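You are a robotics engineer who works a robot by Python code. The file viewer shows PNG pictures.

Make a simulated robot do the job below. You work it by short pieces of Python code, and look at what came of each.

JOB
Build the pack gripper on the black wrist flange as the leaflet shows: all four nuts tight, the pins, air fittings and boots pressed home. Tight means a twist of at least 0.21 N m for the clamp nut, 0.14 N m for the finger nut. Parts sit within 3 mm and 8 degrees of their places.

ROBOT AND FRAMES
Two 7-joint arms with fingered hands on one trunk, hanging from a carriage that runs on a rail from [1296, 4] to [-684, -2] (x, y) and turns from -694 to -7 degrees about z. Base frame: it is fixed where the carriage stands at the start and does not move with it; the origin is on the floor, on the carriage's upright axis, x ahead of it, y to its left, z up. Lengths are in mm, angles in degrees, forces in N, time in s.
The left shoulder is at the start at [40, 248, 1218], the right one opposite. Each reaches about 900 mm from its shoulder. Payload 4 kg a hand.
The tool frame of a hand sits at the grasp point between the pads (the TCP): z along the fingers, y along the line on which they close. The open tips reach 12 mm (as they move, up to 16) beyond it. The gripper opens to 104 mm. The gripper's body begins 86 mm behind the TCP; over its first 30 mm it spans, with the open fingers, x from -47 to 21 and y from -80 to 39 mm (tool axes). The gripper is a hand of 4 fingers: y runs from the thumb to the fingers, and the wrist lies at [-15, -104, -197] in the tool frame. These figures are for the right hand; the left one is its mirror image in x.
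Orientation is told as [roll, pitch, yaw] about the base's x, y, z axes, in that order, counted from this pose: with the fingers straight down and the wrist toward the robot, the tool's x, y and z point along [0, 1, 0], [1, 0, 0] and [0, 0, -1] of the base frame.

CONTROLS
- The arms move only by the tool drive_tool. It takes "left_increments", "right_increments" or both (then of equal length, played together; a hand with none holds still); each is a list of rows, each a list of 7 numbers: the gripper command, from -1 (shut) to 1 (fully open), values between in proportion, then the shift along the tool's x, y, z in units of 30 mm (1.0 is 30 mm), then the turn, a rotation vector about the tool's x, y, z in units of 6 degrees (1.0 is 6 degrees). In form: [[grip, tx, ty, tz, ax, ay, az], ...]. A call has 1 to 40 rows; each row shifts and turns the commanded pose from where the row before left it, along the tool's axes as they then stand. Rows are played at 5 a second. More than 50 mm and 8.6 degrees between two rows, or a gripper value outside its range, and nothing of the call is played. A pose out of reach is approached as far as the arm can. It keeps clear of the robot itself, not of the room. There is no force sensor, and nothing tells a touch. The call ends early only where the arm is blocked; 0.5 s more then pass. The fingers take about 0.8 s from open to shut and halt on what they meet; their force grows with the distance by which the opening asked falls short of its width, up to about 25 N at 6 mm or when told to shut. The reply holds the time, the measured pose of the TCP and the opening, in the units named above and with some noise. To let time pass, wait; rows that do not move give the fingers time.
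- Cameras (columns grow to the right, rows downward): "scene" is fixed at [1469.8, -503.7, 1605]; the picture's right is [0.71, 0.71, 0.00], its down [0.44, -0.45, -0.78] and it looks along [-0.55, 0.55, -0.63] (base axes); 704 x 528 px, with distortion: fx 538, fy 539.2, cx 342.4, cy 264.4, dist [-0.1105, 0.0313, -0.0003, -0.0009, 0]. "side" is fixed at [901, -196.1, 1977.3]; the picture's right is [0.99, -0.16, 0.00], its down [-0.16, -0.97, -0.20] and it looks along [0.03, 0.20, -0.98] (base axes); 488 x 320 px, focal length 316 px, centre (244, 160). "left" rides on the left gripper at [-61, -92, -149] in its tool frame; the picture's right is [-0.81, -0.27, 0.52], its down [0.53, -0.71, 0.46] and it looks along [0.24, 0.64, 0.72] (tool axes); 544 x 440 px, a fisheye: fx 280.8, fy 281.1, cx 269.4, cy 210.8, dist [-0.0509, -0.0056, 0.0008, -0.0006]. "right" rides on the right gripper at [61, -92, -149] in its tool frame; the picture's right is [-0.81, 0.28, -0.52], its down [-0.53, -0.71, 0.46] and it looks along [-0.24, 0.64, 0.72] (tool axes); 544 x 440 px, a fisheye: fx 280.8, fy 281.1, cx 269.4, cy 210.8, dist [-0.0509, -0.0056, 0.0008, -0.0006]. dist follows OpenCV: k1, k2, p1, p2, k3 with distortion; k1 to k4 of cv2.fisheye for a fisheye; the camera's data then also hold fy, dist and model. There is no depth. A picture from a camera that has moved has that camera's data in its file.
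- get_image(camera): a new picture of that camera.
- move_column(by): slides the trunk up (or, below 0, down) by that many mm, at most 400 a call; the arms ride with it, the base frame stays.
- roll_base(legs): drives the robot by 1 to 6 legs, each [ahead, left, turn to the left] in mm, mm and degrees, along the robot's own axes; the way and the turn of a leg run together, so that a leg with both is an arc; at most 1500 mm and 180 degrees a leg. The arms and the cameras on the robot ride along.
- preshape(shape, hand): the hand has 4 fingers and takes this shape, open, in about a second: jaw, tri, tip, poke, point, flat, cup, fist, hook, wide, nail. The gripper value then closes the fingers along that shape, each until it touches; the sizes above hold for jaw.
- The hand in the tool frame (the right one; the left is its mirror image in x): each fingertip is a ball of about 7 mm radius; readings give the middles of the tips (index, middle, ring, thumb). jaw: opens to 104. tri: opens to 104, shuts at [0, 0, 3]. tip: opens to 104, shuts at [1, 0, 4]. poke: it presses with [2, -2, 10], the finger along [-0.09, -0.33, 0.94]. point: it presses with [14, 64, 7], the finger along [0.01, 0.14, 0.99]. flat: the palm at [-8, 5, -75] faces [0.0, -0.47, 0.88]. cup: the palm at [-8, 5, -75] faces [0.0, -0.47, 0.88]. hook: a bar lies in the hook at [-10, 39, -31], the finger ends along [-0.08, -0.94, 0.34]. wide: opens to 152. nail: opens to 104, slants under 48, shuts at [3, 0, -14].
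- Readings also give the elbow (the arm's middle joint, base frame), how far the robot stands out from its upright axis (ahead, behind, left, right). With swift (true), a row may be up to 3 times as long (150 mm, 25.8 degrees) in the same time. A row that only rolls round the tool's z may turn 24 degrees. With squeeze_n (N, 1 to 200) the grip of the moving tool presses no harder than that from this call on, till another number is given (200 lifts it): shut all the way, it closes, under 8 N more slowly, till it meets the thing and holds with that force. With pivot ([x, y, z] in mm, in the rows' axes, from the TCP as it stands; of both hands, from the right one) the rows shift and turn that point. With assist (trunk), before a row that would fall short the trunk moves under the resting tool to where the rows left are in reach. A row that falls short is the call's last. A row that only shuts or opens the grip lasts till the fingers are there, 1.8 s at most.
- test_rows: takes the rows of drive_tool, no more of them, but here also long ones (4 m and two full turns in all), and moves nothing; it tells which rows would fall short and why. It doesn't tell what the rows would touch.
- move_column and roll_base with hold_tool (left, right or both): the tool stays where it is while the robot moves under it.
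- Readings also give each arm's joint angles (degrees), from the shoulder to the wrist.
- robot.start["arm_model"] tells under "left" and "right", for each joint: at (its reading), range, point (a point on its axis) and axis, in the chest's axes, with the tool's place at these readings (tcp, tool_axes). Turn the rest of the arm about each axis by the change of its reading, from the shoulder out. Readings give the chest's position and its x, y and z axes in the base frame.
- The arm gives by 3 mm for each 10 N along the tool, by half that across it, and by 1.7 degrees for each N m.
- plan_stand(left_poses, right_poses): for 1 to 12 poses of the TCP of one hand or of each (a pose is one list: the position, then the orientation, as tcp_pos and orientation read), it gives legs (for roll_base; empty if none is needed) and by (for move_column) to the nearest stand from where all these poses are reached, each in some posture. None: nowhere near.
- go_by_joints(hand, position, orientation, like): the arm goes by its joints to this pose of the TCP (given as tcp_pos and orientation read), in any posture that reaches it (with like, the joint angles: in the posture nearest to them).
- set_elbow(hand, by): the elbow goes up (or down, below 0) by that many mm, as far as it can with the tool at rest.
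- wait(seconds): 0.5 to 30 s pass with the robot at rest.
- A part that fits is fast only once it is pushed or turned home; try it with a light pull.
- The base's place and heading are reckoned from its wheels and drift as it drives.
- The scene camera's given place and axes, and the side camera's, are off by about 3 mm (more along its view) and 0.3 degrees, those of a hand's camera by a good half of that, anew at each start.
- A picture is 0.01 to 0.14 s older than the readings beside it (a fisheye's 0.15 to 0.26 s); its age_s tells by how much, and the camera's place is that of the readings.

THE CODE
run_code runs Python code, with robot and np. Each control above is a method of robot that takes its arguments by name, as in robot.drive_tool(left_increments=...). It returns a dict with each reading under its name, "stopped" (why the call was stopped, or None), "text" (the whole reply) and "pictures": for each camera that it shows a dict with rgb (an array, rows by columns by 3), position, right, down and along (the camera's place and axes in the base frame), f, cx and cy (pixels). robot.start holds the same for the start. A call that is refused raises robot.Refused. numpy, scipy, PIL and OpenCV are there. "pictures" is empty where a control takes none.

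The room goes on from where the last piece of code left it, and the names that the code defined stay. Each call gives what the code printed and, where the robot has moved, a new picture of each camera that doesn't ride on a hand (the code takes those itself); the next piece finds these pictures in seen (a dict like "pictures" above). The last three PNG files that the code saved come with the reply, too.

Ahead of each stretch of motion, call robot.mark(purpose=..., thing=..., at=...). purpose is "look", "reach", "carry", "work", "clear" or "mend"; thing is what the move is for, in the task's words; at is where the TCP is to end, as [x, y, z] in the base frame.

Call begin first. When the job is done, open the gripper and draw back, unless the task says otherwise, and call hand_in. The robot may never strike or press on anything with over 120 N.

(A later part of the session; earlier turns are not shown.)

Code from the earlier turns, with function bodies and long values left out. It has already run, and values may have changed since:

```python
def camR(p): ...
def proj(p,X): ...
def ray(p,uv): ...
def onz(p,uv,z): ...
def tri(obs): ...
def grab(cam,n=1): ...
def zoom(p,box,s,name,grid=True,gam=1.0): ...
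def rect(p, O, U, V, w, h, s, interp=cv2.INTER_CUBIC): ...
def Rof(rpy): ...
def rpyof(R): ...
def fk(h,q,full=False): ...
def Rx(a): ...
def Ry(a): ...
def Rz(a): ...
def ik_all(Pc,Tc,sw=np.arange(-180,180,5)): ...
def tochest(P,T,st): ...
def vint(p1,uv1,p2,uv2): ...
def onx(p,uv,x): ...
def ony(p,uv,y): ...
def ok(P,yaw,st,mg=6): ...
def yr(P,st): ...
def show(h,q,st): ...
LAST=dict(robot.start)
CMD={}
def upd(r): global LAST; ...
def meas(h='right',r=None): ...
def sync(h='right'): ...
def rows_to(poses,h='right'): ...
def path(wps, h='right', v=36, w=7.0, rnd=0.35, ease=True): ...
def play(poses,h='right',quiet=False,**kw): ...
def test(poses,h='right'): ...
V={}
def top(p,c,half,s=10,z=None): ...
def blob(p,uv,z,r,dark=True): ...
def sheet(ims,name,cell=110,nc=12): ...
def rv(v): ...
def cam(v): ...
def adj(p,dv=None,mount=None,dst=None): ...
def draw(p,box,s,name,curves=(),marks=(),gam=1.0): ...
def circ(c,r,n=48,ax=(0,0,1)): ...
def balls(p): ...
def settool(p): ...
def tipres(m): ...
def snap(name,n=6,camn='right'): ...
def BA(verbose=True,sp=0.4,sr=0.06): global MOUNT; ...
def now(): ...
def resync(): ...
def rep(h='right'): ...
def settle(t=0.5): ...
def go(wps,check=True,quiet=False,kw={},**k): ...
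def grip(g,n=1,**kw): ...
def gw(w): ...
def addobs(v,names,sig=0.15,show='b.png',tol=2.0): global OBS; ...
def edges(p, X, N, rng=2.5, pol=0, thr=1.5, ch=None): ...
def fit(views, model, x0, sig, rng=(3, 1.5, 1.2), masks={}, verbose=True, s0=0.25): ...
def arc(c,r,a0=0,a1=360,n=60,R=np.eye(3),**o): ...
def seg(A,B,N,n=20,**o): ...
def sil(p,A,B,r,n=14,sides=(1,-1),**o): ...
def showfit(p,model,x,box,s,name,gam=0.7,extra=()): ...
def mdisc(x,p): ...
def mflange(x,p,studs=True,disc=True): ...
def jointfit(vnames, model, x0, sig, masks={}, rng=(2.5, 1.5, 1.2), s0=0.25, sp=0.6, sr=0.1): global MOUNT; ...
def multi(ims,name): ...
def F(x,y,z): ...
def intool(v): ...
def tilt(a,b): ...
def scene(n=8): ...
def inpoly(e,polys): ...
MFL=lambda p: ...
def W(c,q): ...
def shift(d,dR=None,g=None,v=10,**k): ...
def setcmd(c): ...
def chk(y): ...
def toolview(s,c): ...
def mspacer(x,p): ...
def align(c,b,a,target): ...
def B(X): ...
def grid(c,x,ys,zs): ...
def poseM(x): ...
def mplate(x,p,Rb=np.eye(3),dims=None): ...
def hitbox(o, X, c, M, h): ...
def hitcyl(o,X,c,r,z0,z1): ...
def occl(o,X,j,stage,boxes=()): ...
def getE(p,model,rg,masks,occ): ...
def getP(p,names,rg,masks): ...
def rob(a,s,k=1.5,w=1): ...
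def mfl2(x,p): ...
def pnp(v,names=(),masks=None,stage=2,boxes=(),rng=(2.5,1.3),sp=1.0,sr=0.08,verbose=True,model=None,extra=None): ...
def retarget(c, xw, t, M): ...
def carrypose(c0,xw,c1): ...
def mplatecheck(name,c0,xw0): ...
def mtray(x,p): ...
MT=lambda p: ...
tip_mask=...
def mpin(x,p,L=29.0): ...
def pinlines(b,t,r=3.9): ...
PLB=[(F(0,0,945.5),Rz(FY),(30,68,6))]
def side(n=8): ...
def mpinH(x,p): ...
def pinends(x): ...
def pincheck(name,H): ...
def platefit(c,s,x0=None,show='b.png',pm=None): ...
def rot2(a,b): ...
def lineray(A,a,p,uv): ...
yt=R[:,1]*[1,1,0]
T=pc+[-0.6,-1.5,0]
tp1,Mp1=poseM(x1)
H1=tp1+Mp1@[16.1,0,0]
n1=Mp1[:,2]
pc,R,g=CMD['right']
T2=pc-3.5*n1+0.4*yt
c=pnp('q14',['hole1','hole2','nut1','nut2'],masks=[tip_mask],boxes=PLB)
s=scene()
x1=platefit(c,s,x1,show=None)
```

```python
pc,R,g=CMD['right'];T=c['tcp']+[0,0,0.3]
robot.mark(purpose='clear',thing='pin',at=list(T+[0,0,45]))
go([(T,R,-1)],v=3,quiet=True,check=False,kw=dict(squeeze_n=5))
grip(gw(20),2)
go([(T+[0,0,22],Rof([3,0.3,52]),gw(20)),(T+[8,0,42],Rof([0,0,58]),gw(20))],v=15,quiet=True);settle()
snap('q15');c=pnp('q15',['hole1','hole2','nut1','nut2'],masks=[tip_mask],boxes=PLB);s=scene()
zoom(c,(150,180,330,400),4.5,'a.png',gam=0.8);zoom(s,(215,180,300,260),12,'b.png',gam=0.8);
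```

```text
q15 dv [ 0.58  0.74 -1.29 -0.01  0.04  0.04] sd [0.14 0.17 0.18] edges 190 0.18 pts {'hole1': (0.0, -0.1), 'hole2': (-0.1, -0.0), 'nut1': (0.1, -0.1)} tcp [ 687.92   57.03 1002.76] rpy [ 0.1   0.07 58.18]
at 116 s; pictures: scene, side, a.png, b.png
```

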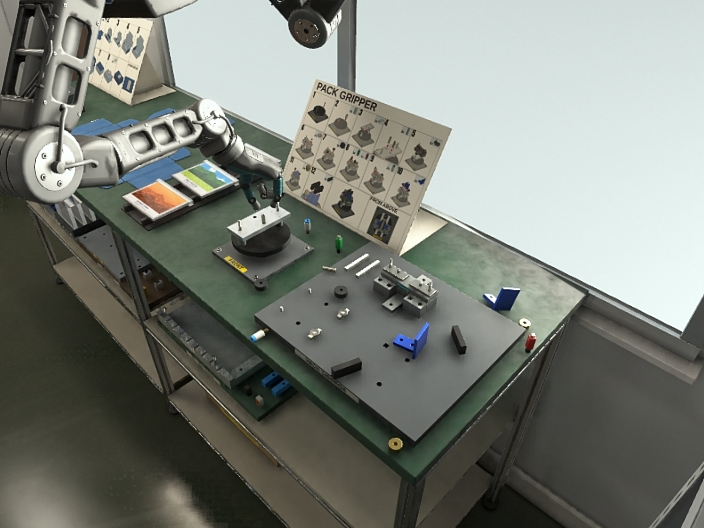

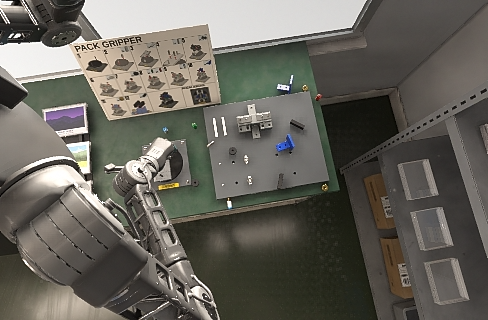

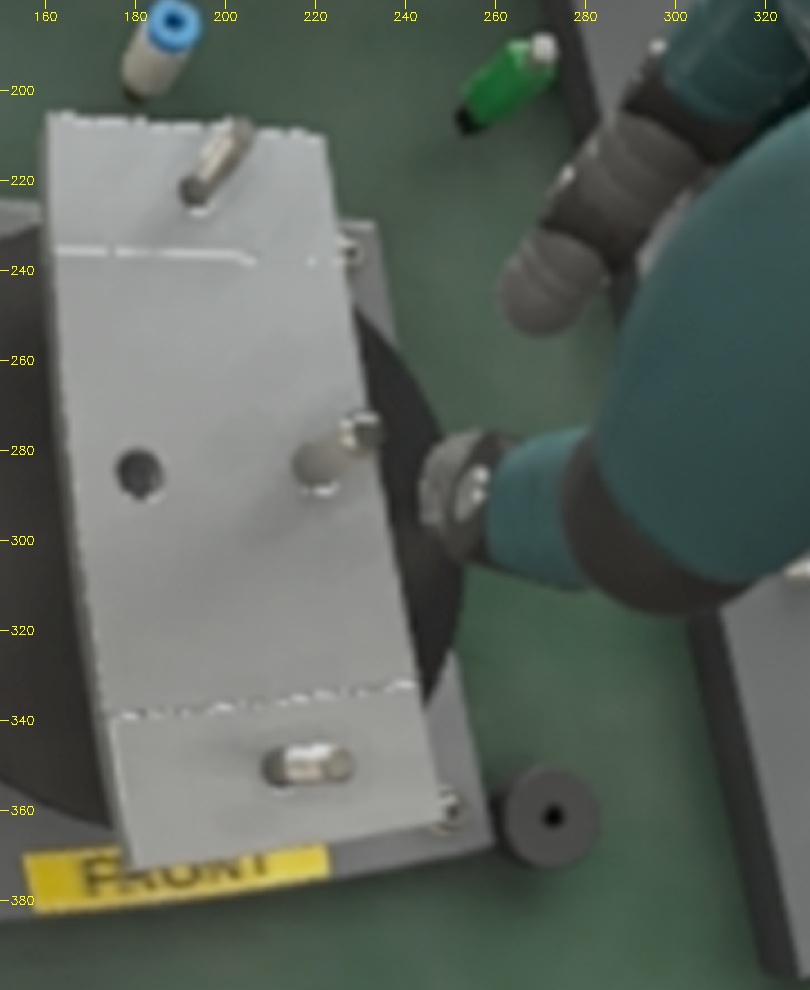

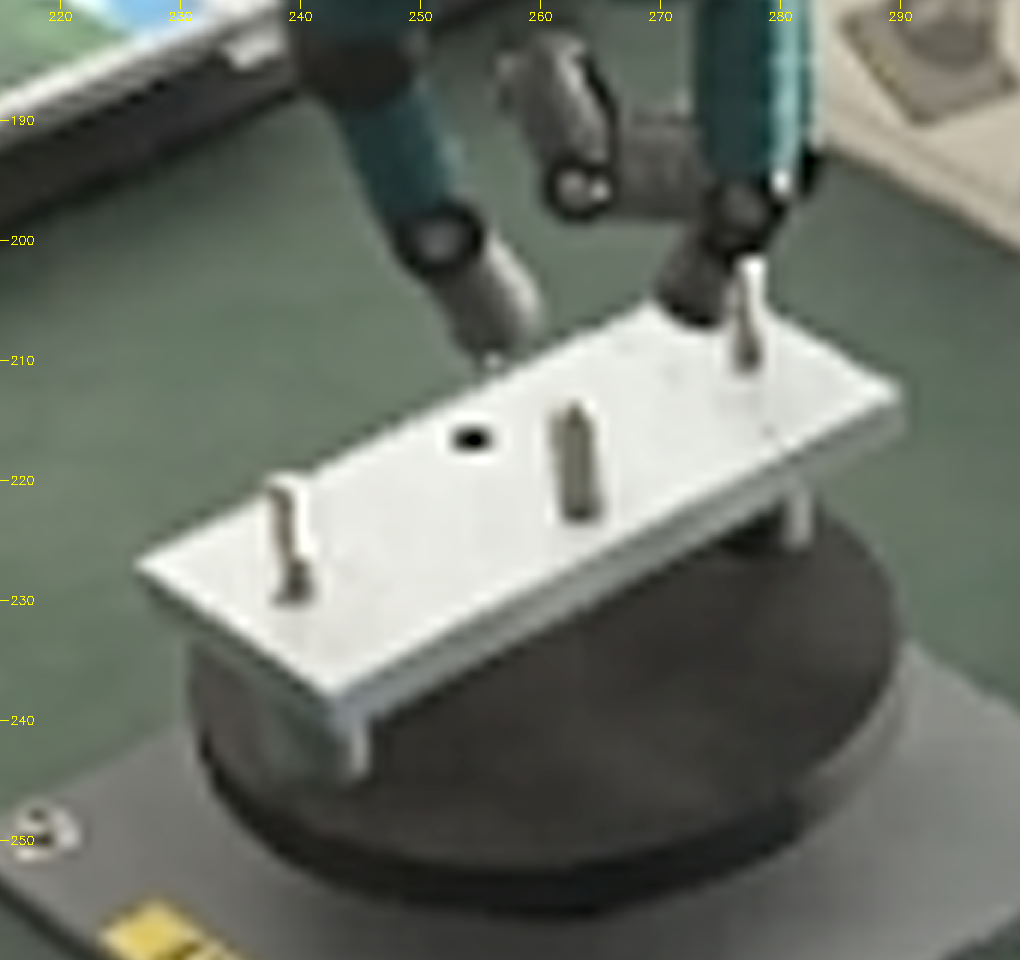

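```python
xpl=platefit(c,s,[*F(0,0,950.4),0,0,0.3],show=None,pm=[tip_mask]);tp,Mp=poseM(xpl);HR=tp+Mp@[16.1,0,0];HL=tp+Mp@[-16.1,0,0]
print('pin height',lineray(HR,Mp[:,2],c,(231.0,276.0)))
print('stud B',lineray(F(0,52.05,950.4),np.array([0,0,1.]),c,(203.7,208.8)),'stud F',lineray(F(0,-52.05,950.4),np.array([0,0,1.]),c,(225.3,350)))
zoom(c,(205,262,245,298),22,'a.png',gam=0.8)
def mlie(x,p):
    a=np.array([np.cos(np.radians(x[2])),np.sin(np.radians(x[2])),0]);m=np.array([x[0],x[1],882.2]);out=sil(p,m-12*a,m+12*a,3.85,14)
    n=np.array([-a[1],a[0],0]);M=np.array([n,[0,0,1],a]).T
    return out
vs=[cam('q5'),cam('q6'),s,side()]
xl=fit(vs,mlie,[828.3,105.3,28],[2,2,4],rng=(2,1.2))
ims=[]
for p in vs:
    a=np.array([np.cos(np.radians(xl[2])),np.sin(np.radians(xl[2])),0]);m=np.array([xl[0],xl[1],882.2]);u=proj(p,m)[0].astype(int)
    ims.append(draw(p,(u[0]-18,u[1]-14,u[0]+18,u[1]+14),12,'b.png',[q[0] for q in mlie(xl,p)]+[circ(m+15*a,2.6,12,a),circ(m-15*a,2.6,12,a)],gam=0.8))
multi(ims,'b.png')
```

```text
fit [660.02  55.86 950.52   0.09   0.17   0.44] sd [0.06 0.08 0.11 0.14 0.25 0.08] n [16, 37, 19, 40, 15, 10, 15, 16, 20, 40, 15, 22, 15, 14, 16, 16] med|r| [0.16, 0.26, 0.25, 0.18, 0.19, 0.33, 0.43, 0.15, 0.08, 0.06, 0.11, 0.09, 0.2, 0.16, 0.1, 0.13]
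pin height (np.float64(22.04562435807333), np.float64(0.4417276548609201))
stud B (np.float64(24.907271008687193), np.float64(0.4026304371620639)) stud F (np.float64(24.745140645196727), np.float64(0.3391828138618406))
fit [828.85 104.13  25.3 ] sd [1.82 0.91 1.93] n [6, 3, 2, 4, 0, 6, 14, 10] med|r| [0.84, 0.16, 0.25, 0.65, None, 0.08, 0.91, 1.2]
at 116 s; pictures: a.png, b.png
```

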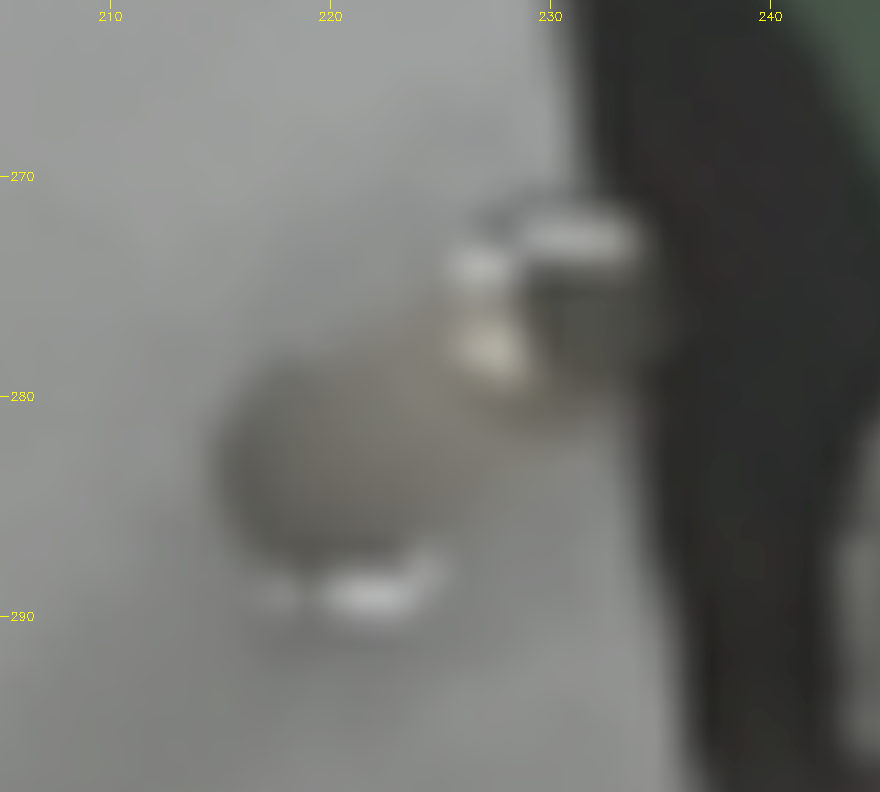

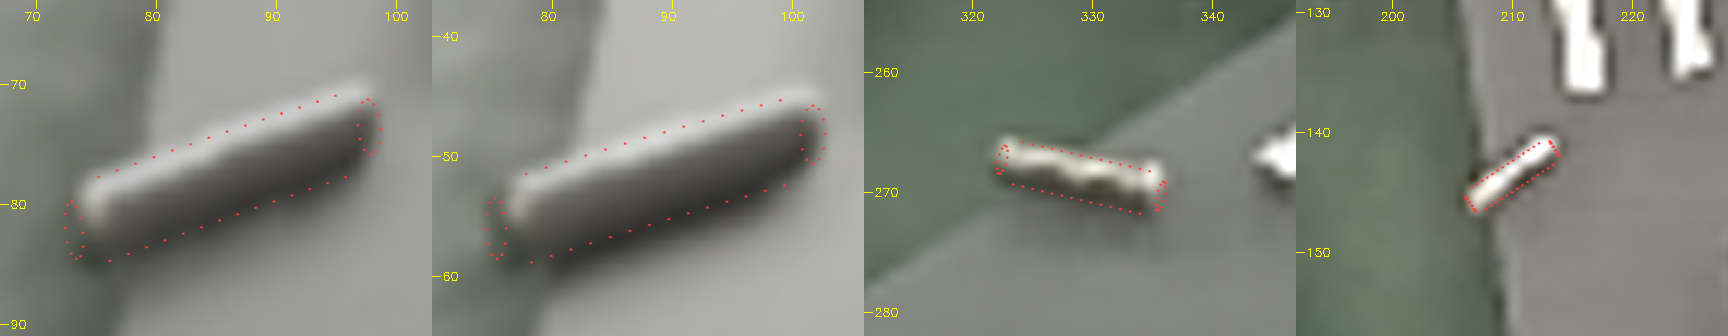

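```python
st=toolview(s,c)
for k,uv,x in(('ringPIP',(277,197.7),-30),('ringDIP',(263.2,195.5),-27),('ringtip',(259.5,186),-25),('thumbIP',(251.2,199.7),0),('thumbMCP',(244.5,184),3),('thumbtip',(256.5,206),0),('thumbcorner',(256,210.8),0),('indextip',(273,204),0.5),('indexlow',(273.5,207.3),0.5)):
    print(k,onx(st,uv,x))
print(V['q15']['tips'])
zoom(s,(215,120,305,215),11,'a.png',gam=0.7);
```

```text
ringPIP [-30.    22.74 -29.82]
ringDIP [-27.    -4.25 -37.04]
ringtip [-25.    -9.56 -58.6 ]
thumbIP [  0.   -27.93 -14.1 ]
thumbMCP [  3.   -37.61 -51.  ]
thumbtip [  0.   -18.52   2.69]
thumbcorner [  0.   -20.65  14.29]
indextip [ 0.5  16.18  3.17]
indexlow [ 0.5  16.63 11.44]
[[0.1, 16.3, 4.5], [-9.0, -3.9, -46.5], [-24.4, -7.7, -54.4], [-0.4, -18.8, 3.0]]
at 116 s; pictures: a.png
```

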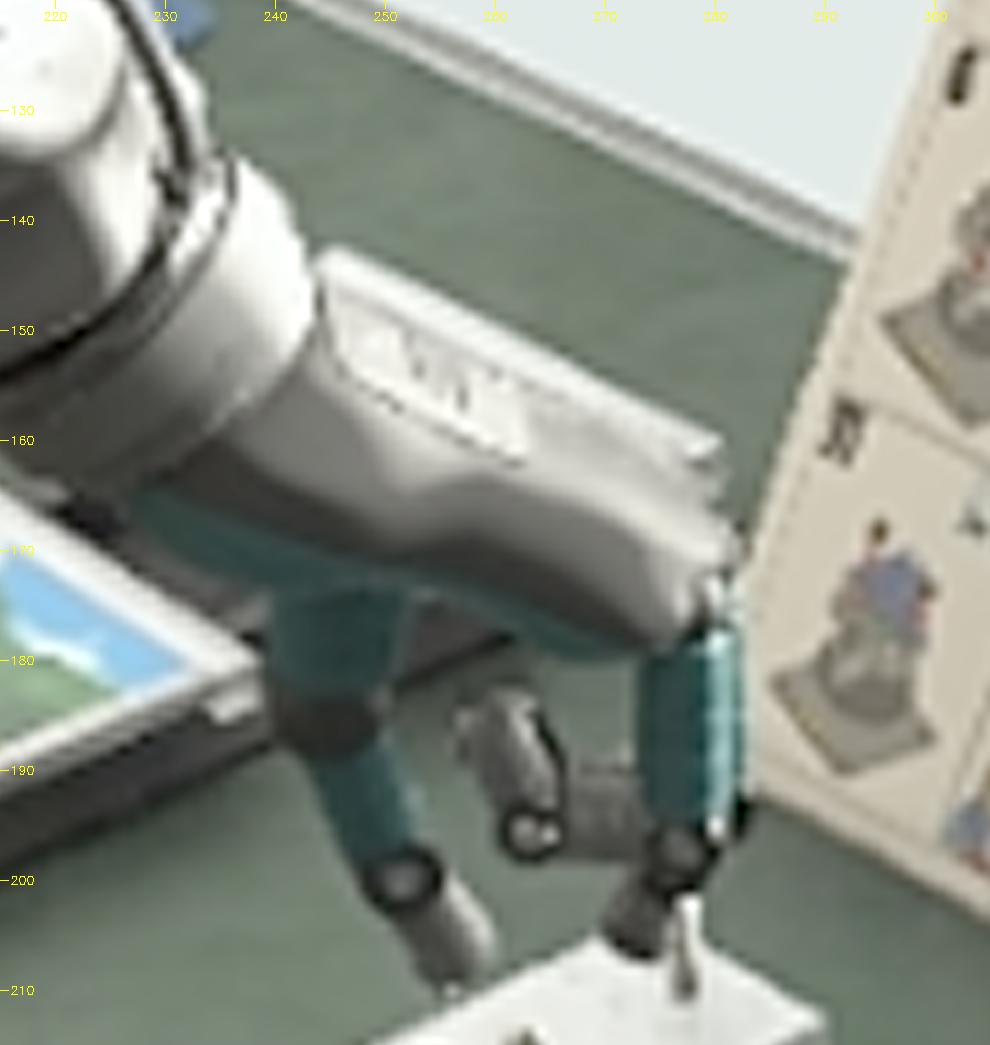

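```python
setcmd(c);TH=33;Rp=Rof([0,0,116])@Ry(TH);G=np.array([835.3,108.1,886.0]);T=G-Rp@[0.5,0,3.6]
robot.mark(purpose='mend',thing='dropped pin',at=list(T))
go([([765,85,985],Rof([0,0,92])@Ry(18),gw(16)),(T+[0,0,40],Rp,gw(15)),(T+[0,0,20],Rp,gw(15))],v=30,quiet=True);settle();rep()
snap('r1');c=pnp('r1',['hole2','nut2','body_tabF','body_h1'],masks=[tip_mask],boxes=PLB,extra=MT)
def liepts(x):
    a=np.array([np.cos(np.radians(x[2])),np.sin(np.radians(x[2])),0]);m=np.array([x[0],x[1],882.25]);return m,a
m,a=liepts([829,105,26])
zoom(c,(0,0,544,440),2,'b.png',gam=0.8);draw(c,(190,220,300,310),10,'a.png',[q[0] for q in mlie([829,105,26],c)]+[circ(m+15*a,2.6,12,a),circ(m-15*a,2.6,12,a)],gam=0.8);
```

```text
t 119.4 tcp [836.96 107.64 911.14] rpy [ 32.88  -0.06 116.08] err [-0.48 -1.5   2.4 ] [ 0.11 -0.08  0.08] w 14.6 q [41.4, 31.5, -92.8, 60.1, 126.1, -52.0, -71.0] Lelb [519.6, 366.2, 1284.6] chest z 1541.2
  tips [[1.5, 13.9, 3.8], [-9.0, -3.9, -46.5], [-24.4, -7.7, -54.4], [0.6, -15.6, 2.6]]
r1 dv [-2.11  0.77 -0.29  0.05 -0.    0.07] sd [0.1  0.09 0.21] edges 204 0.19 pts {'hole2': (0.1, -0.4), 'nut2': (0.1, 0.2)} tcp [834.86 108.41 910.85] rpy [ 32.85  -0.11 116.16]
at 119 s; pictures: scene, side, b.png, a.png
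```

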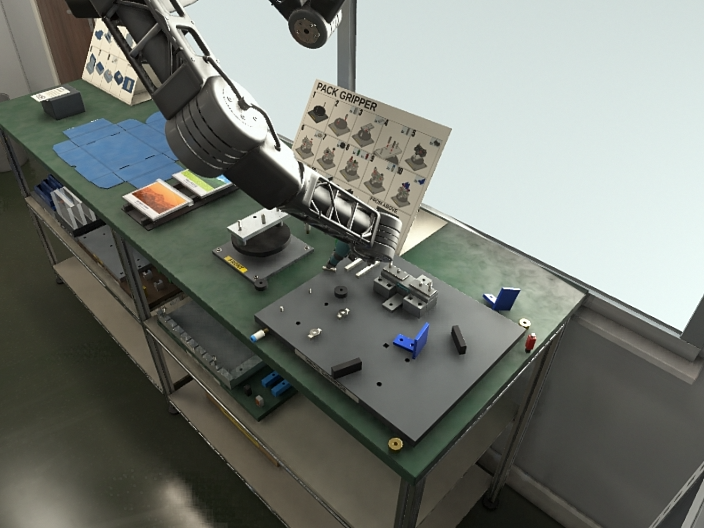

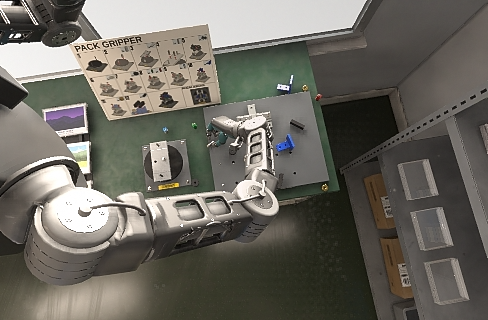

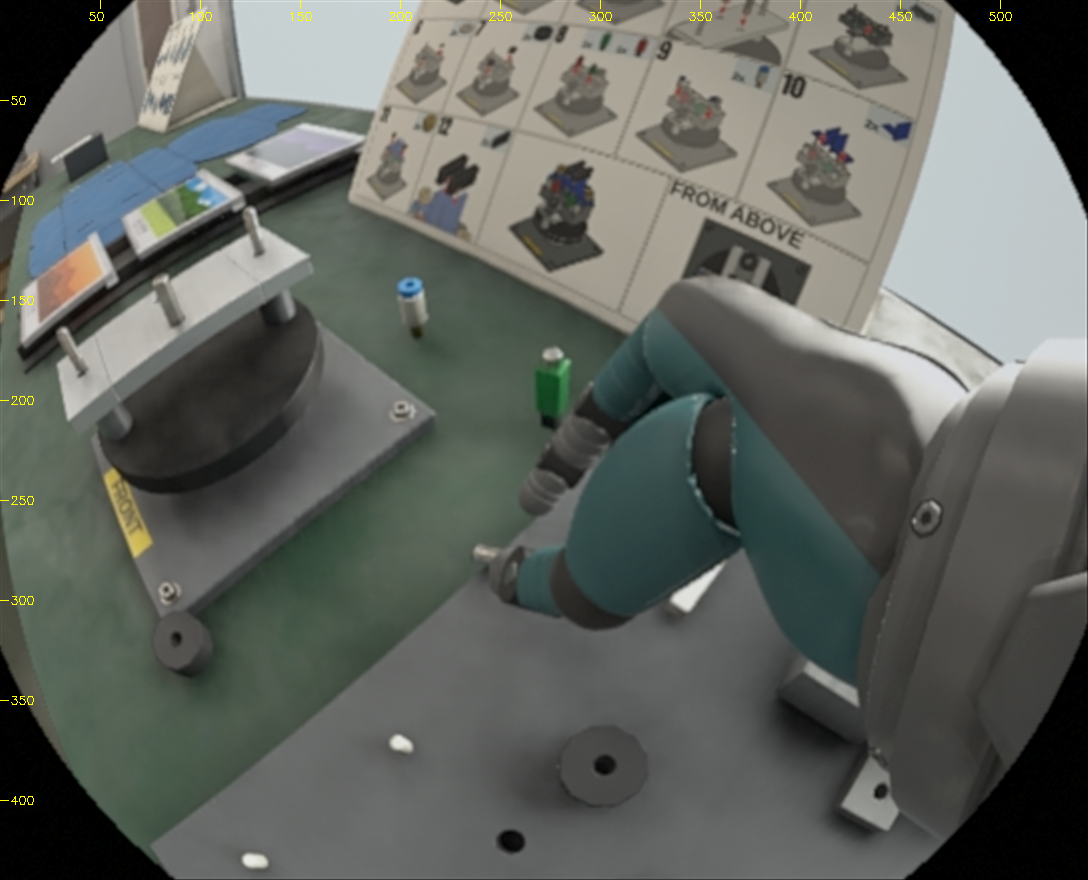

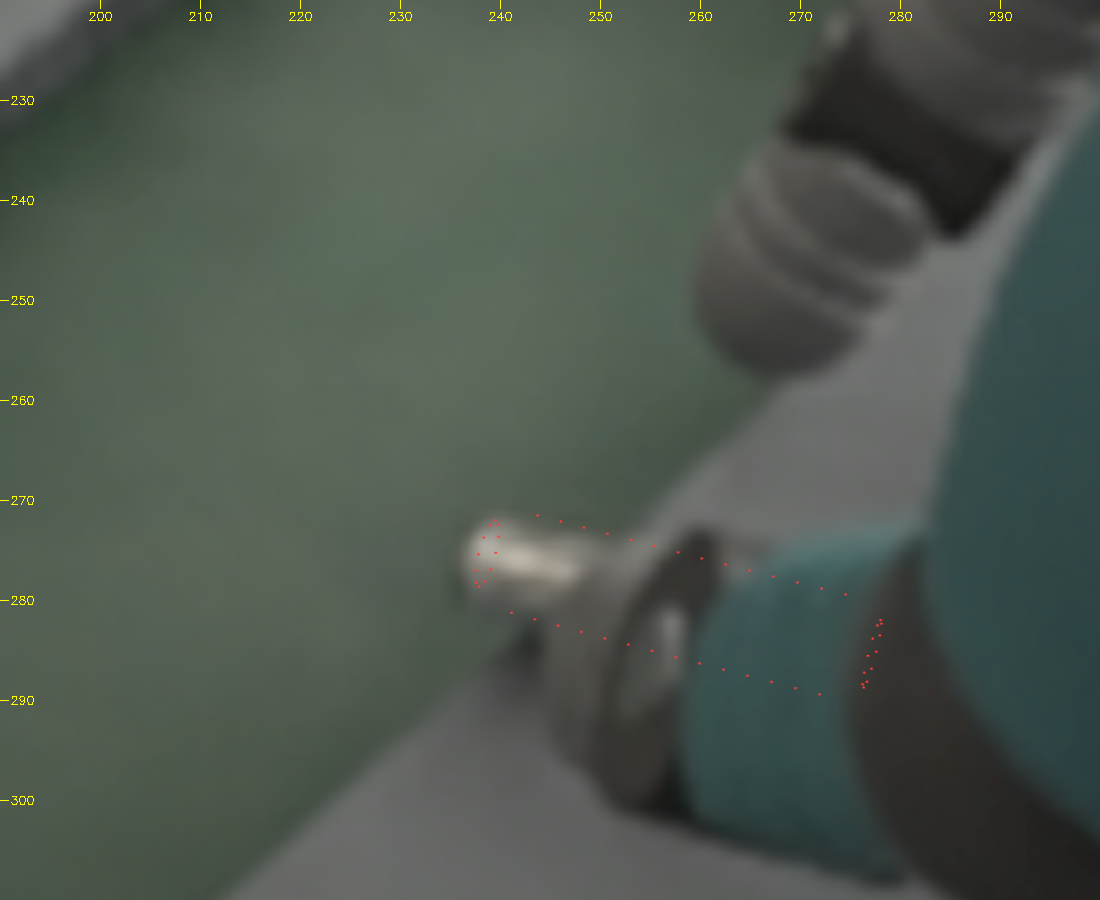

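```python
setcmd(c);G=np.array([834.1,107.4,886.0]);T=G-Rp@[0.9,-0.6,3.4]
go([(T+[0,0,8],Rp,gw(15)),(T,Rp,gw(15))],v=6,quiet=True);settle();rep()
snap('r2');c=pnp('r2',['hole2','nut2','body_tabF','body_h1'],masks=[tip_mask],boxes=PLB,extra=MT);print('give',c['tcp']-T,'tips',[W(c,LAST['right_fingertips'][i]) for i in(0,3)])
xl=[827.8,104.3,26];m,a=liepts(xl);s=scene();u=proj(s,G)[0].astype(int)
multi([draw(c,(215,225,295,305),10,'a.png',[q[0] for q in mlie(xl,c)]+[circ(m+15*a,2.6,12,a),circ(m-15*a,2.6,12,a)],gam=0.8),zoom(s,(u[0]-20,u[1]-22,u[0]+20,u[1]+18),20,'a.png',gam=0.7)],'a.png')
```

```text
t 121.2 tcp [839.77 109.1  891.01] rpy [ 32.95  -0.07 116.16] err [3.59 0.02 2.64] [ 0.09 -0.01  0.16] w 14.0 q [39.5, 27.3, -91.1, 52.2, 126.8, -54.2, -74.9] Lelb [516.8, 364.0, 1286.1] chest z 1541.2
  tips [[0.4, 13.0, 4.4], [-9.0, -3.9, -46.5], [-24.4, -7.7, -54.4], [0.8, -15.8, 2.7]]
r2 dv [-2.23  1.19 -0.57  0.05 -0.   -0.02] sd [0.09 0.07 0.2 ] edges 195 0.18 pts {'hole2': (-0.0, -0.4), 'nut2': (0.1, 0.1)} tcp [837.55 110.3  890.43] rpy [ 32.93  -0.12 116.14]
give [1.37 1.22 2.07] tips [array([829.37, 120.77, 886.98]), array([842.59,  95.17, 888.57])]
at 121 s; pictures: scene, side, a.png
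```

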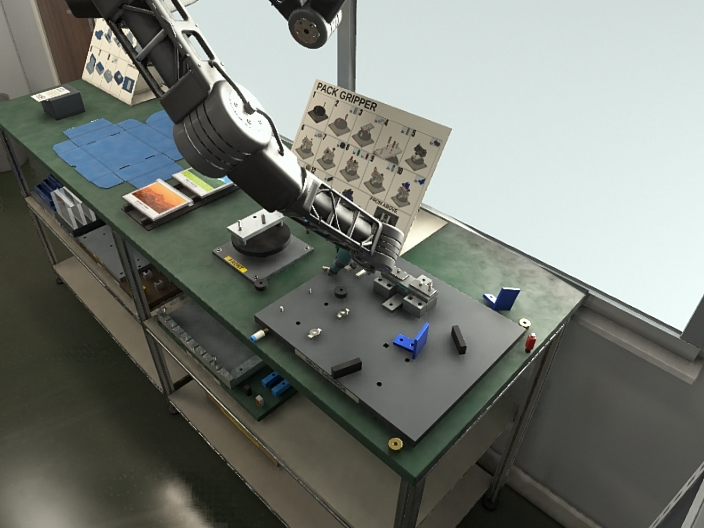

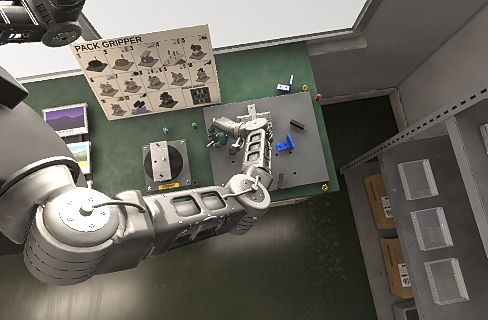

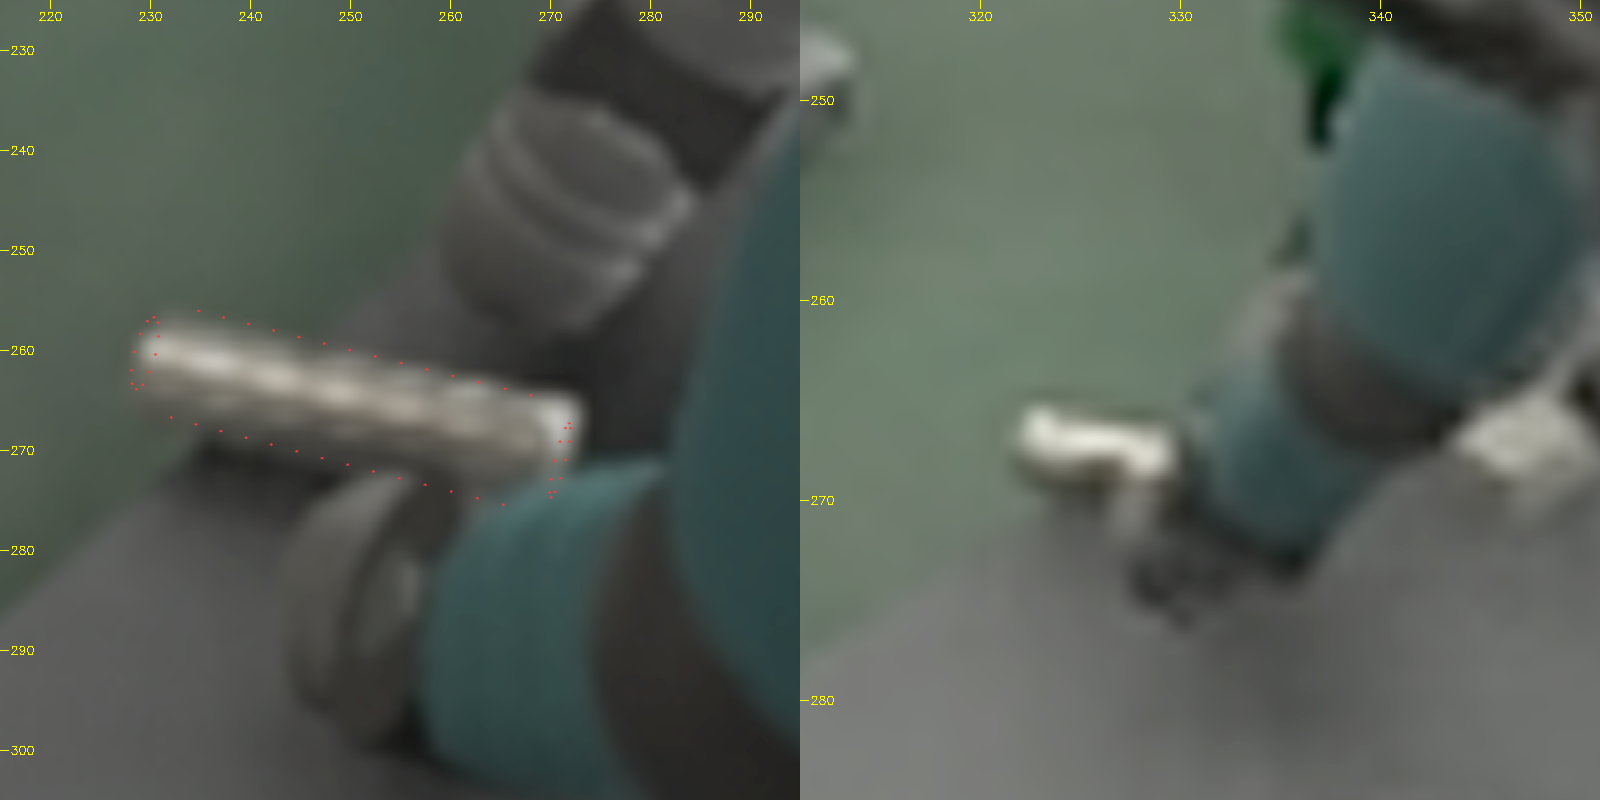

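```python
shift([0,0.4,1.3]);r=grip(-1,1,squeeze_n=4.5);print(r['right_fingertips'],r['right_grip_width']);settle()
snap('r3');print(LAST['right_fingertips'])
shift([0,0,8],v=3);settle();snap('r4');print(LAST['right_fingertips'],LAST['right_grip_width'])
s=scene();multi([zoom(V['r3'],(220,235,290,300),8,'a.png',gam=0.8),zoom(V['r4'],(220,235,290,300),8,'a.png',gam=0.8),zoom(s,(u[0]-20,u[1]-22,u[0]+20,u[1]+18),13,'a.png',gam=0.7)],'a.png')
```

```text
[[0.8, 6.8, 4.2], [-9.0, -3.9, -46.5], [-24.4, -7.7, -54.4], [0.2, -9.5, 3.0]] 0.1
[[2.4, 5.1, 3.3], [-9.0, -4.0, -50.3], [-24.8, -7.5, -59.1], [0.8, -9.0, 3.0]]
[[2.0, 2.3, 4.5], [-8.6, -3.1, -56.2], [-25.0, -5.2, -63.5], [0.0, -6.5, 1.8]] 0.1
at 125 s; pictures: scene, side, a.png
```

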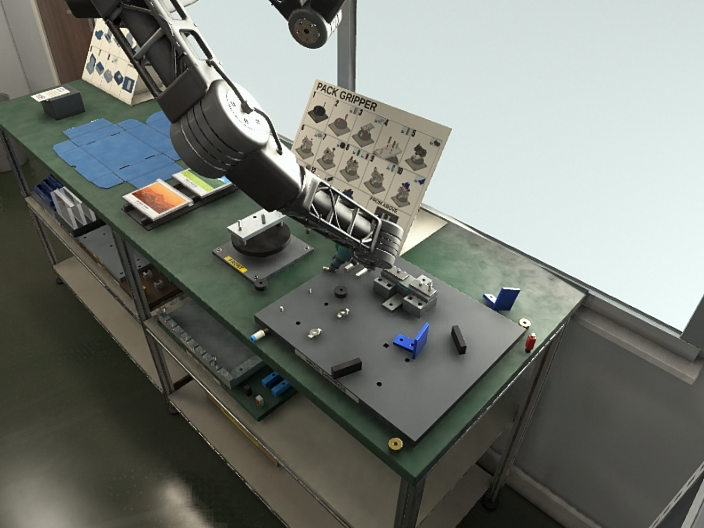

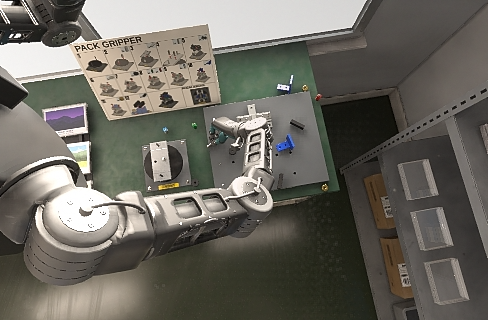

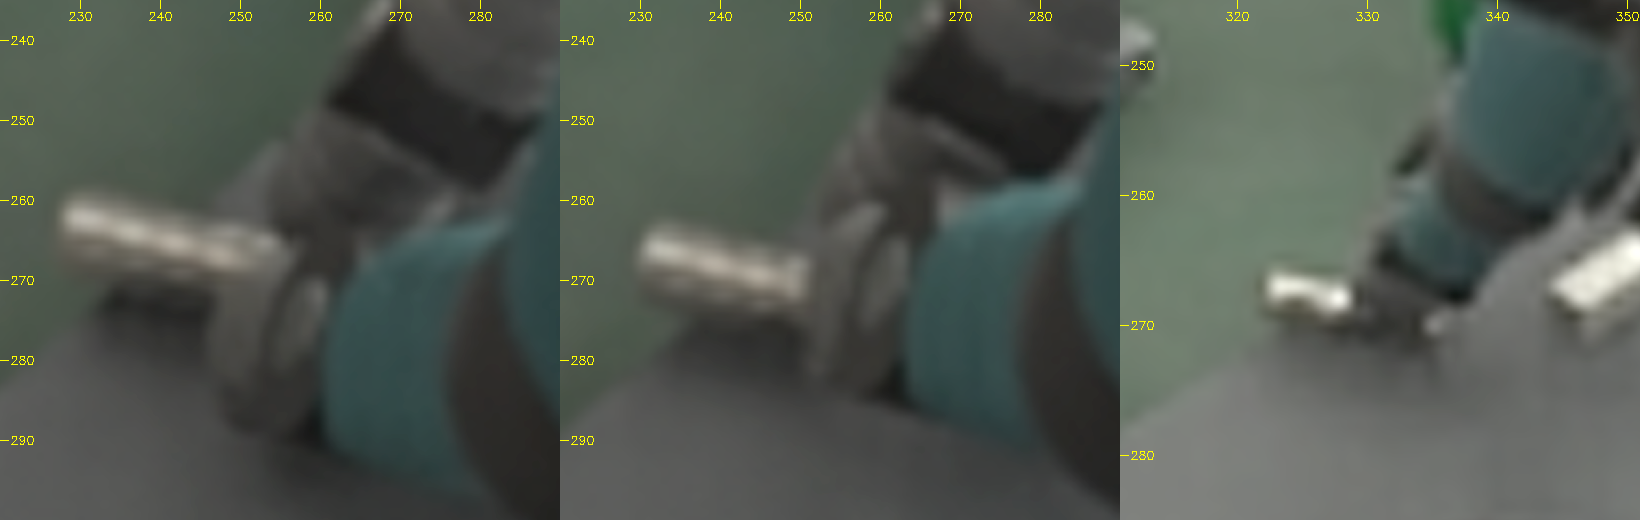

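```python
R=Rof([0,0,116]);p0=CMD['right'][0]
go([(p0+[0,0,12],Rp,gw(10)),([835,107.5,918],R,gw(30))],v=14,w=6.5,quiet=True)
r=upd(robot.preshape(shape='nail',hand='right'));CMD['right'][2]=1.0;print(r['right_fingertips'],r['right_grip_width'])
go([([834.5,107.5,905],R,gw(30)),([834.5,107.5,896],R,gw(18))],v=5,quiet=True);settle();rep()
snap('r5');c=pnp('r5',['hole2','nut2','body_tabF','body_h1','hole1'],masks=[tip_mask],boxes=PLB,extra=MT)
s=scene();multi([draw(c,(205,215,315,305),8,'a.png',[q[0] for q in mlie(xl,c)]+[circ(m+15*a,2.6,12,a),circ(m-15*a,2.6,12,a)]+balls(c)[::2],gam=0.8),zoom(s,(u[0]-25,u[1]-30,u[0]+25,u[1]+18),15,'a.png',gam=0.7)],'a.png')
```

```text
[[0.1, 58.7, 2.8], [-9.6, -3.7, -46.9], [-24.8, -7.1, -55.1], [0.7, -59.1, 2.3]] 97.2
t 129.9 tcp [835.7  108.03 895.95] rpy [ -0.19  -0.03 115.89] err [ 1.2   0.53 -0.05] [ 0.11 -0.16 -0.11] w 18.4 q [49.3, 40.7, -113.3, 86.4, 82.5, -8.5, -39.2] Lelb [515.2, 366.4, 1287.1] chest z 1541.1
  tips [[2.6, 15.1, -14.7], [-9.3, -4.0, -47.3], [-24.7, -6.6, -56.4], [3.3, -17.8, -14.1]]
r5 dv [-1.32 -0.25 -0.81  0.01  0.18 -0.01] sd [0.06 0.07 0.12] edges 142 0.17 pts {'hole2': (0.3, -0.6), 'nut2': (-0.0, 0.0), 'body_tabF': (-0.3, 0.2), 'body_h1': (-1.1, 0.1)} tcp [834.38 107.78 895.14] rpy [ -0.03  -0.12 115.88]
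at 130 s; pictures: scene, side, a.png
```

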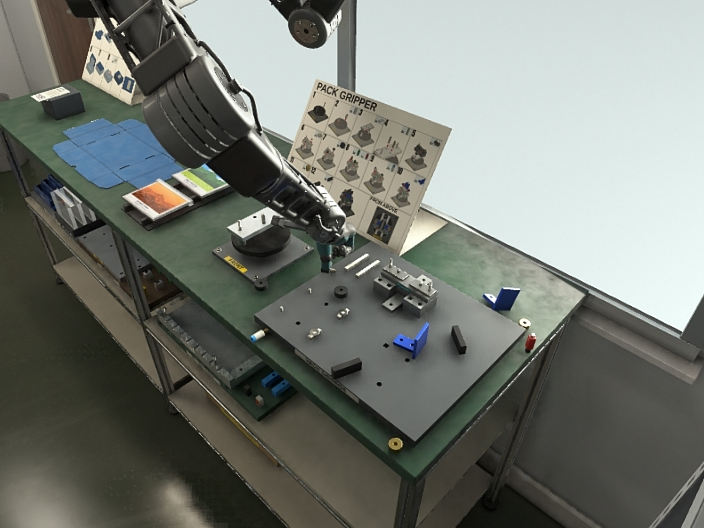

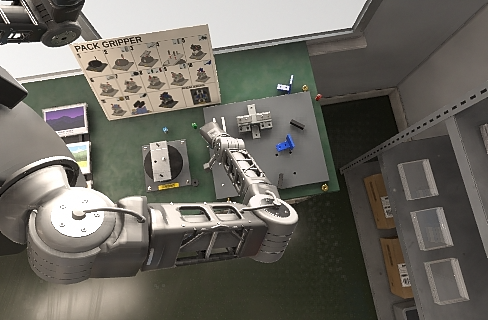

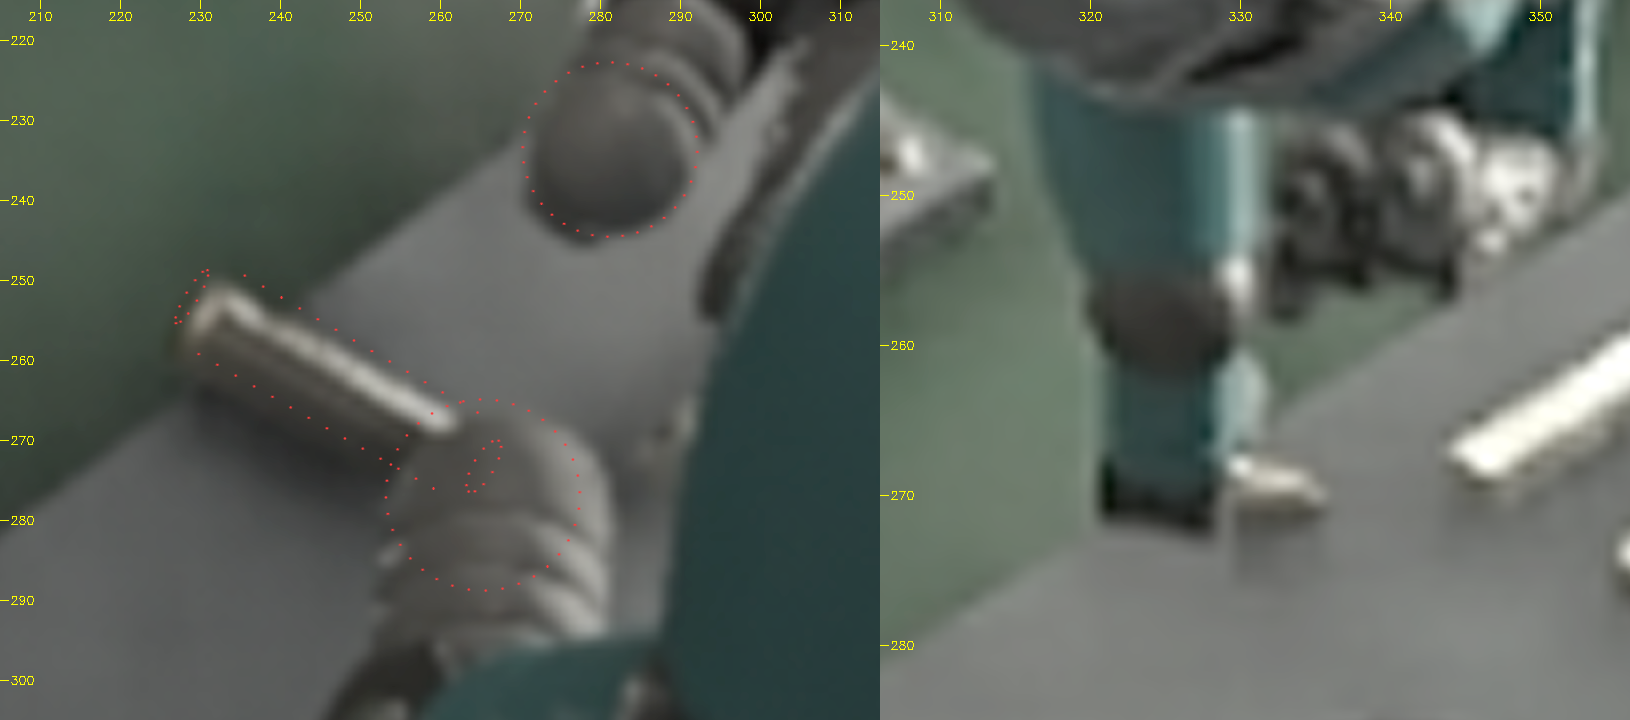

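```python
e0=onz(c,(228.6,254.3),882.25);up1=onz(c,(236,252),882.25);up2=onz(c,(259,265.3),882.25);dd=up2-up1;ang=np.degrees(np.arctan2(dd[1],dd[0]));print(e0,ang)
def mlie1(x,p): return mlie(x,p)
xl=fit([c],lambda x,p:[q for q in mlie(x,p) if proj(p,q[0])[:,1].mean()<proj(p,[[x[0],x[1],882.25]])[0,1]],[*(e0[:2]+15*np.array([np.cos(np.radians(26)),np.sin(np.radians(26))])),26],[0.3,1,3],masks={0:[[(258,262),(285,262),(285,300),(250,300)]]},rng=(1.5,1))
m,a=liepts(xl);R=Rof([0,0,90+xl[2]]);G=m+7.0*a;T=G-R@[3,-1.0,0];T[2]=872.3
setcmd(c);go([(T+[0,0,8],R,gw(18)),(T,R,gw(18))],v=6,quiet=True);settle();rep()
snap('r6');c=pnp('r6',['hole2','nut2','body_tabF','hole1'],masks=[tip_mask],boxes=PLB,extra=MT);print('give',c['tcp']-T,'tips',[W(c,LAST['right_fingertips'][i]) for i in(0,3)])
s=scene();multi([draw(c,(215,215,315,305),8,'a.png',[q[0] for q in mlie(xl,c)]+[circ(m+15*a,2.6,12,a),circ(m-15*a,2.6,12,a)],gam=0.8),zoom(s,(u[0]-25,u[1]-25,u[0]+25,u[1]+23),15,'a.png',gam=0.7)],'a.png')
```

```text
[815.44  96.44 882.25] 26.418066257051706
fit [828.92 103.02  27.25] sd [0.3  0.24 1.32] n [10] med|r| [0.13]
t 131.8 tcp [839.68 108.33 872.09] rpy [ -0.23   0.29 117.04] err [ 2.32 -0.15 -0.21] [-0.15 -0.34 -0.21] w 18.3 q [43.9, 38.7, -107.6, 80.3, 96.9, -11.1, -58.3] Lelb [520.2, 364.7, 1284.2] chest z 1541.3
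  tips [[3.2, 16.2, -13.9], [-9.3, -4.0, -47.3], [-25.2, -6.4, -55.0], [2.1, -17.4, -15.1]]
r6 dv [-1.87  0.46  0.7   0.06  0.16  0.07] sd [0.06 0.08 0.11] edges 116 0.18 pts {'hole2': (0.3, -0.6), 'nut2': (-0.1, 0.0), 'body_tabF': (-0.3, 0.1)} tcp [837.8  108.79 872.79] rpy [ -0.12   0.16 117.11]
give [0.45 0.31 0.49] tips [array([827.53, 121.77, 886.64]), array([843.82,  92.37, 887.94])]
at 132 s; pictures: scene, side, a.png
```

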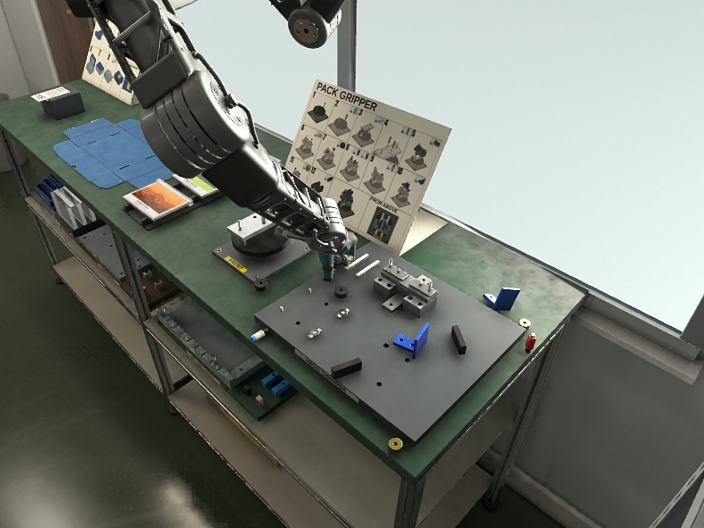

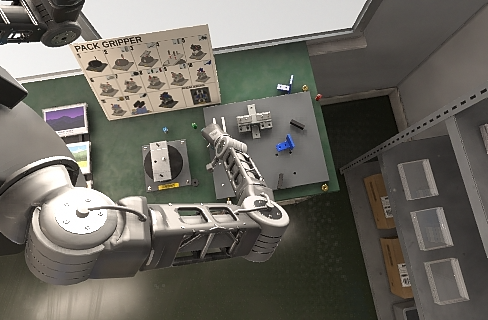

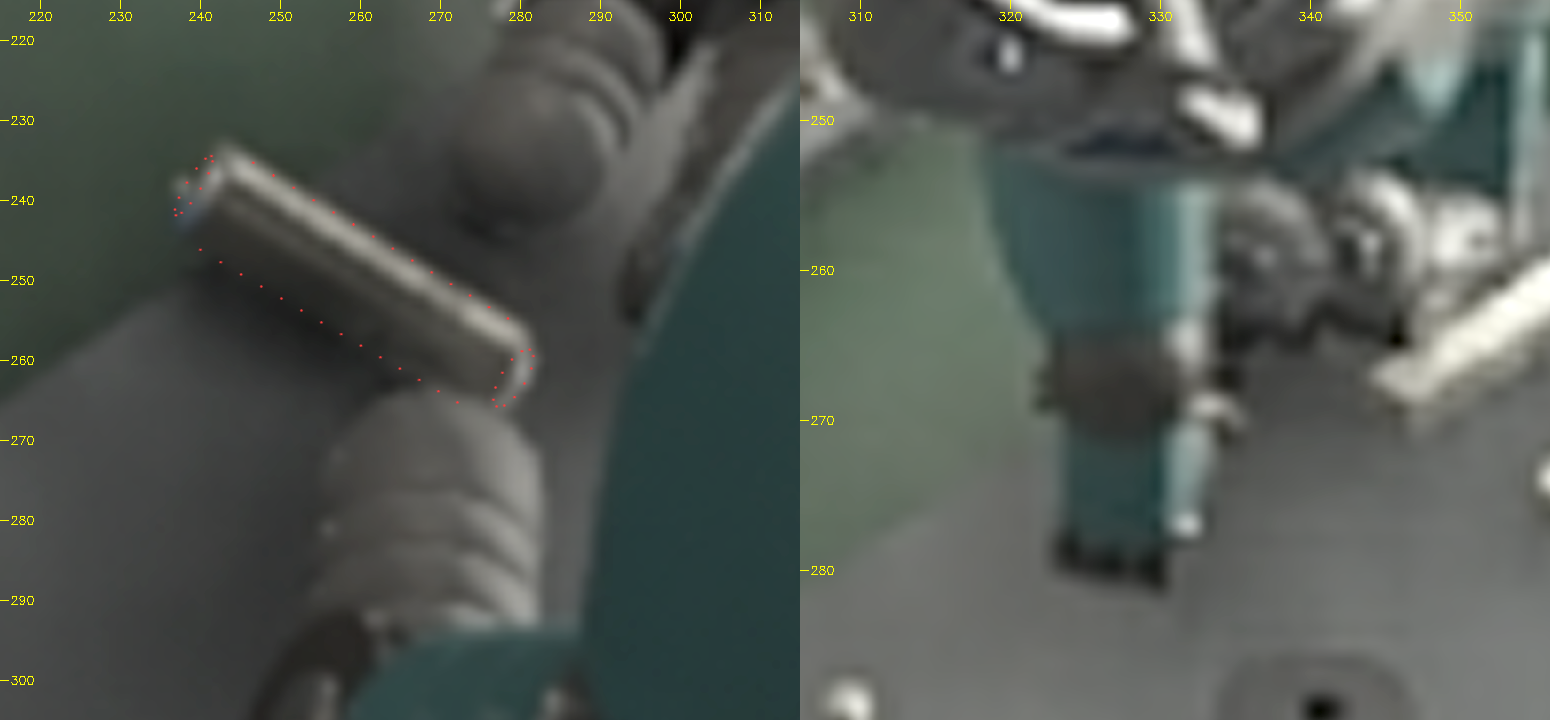

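```python
shift([0,0,-1.7]);print(LAST['right_fingertips']);r=grip(-1,1,squeeze_n=5);print(r['right_fingertips'],r['right_grip_width'])
shift([0,0,16],v=8,ease=False);settle();snap('r7');print(LAST['right_fingertips'],LAST['right_grip_width'])
s=scene();multi([zoom(V['r7'],(220,220,300,300),9,'a.png',gam=0.8),zoom(s,(u[0]-20,u[1]-22,u[0]+20,u[1]+18),18,'a.png',gam=0.7)],'a.png')
```

```text
[[3.2, 16.2, -13.9], [-9.3, -4.0, -47.3], [-25.2, -6.4, -55.0], [2.1, -17.4, -15.1]]
[[4.2, 6.7, -13.9], [-9.4, -4.4, -52.6], [-25.0, -7.1, -60.9], [2.5, -11.1, -15.2]] 2.6
[[3.3, 6.1, -13.6], [-8.7, -3.5, -57.5], [-25.5, -4.9, -63.3], [2.3, -11.2, -15.0]] 1.5
at 135 s; pictures: scene, side, a.png
```

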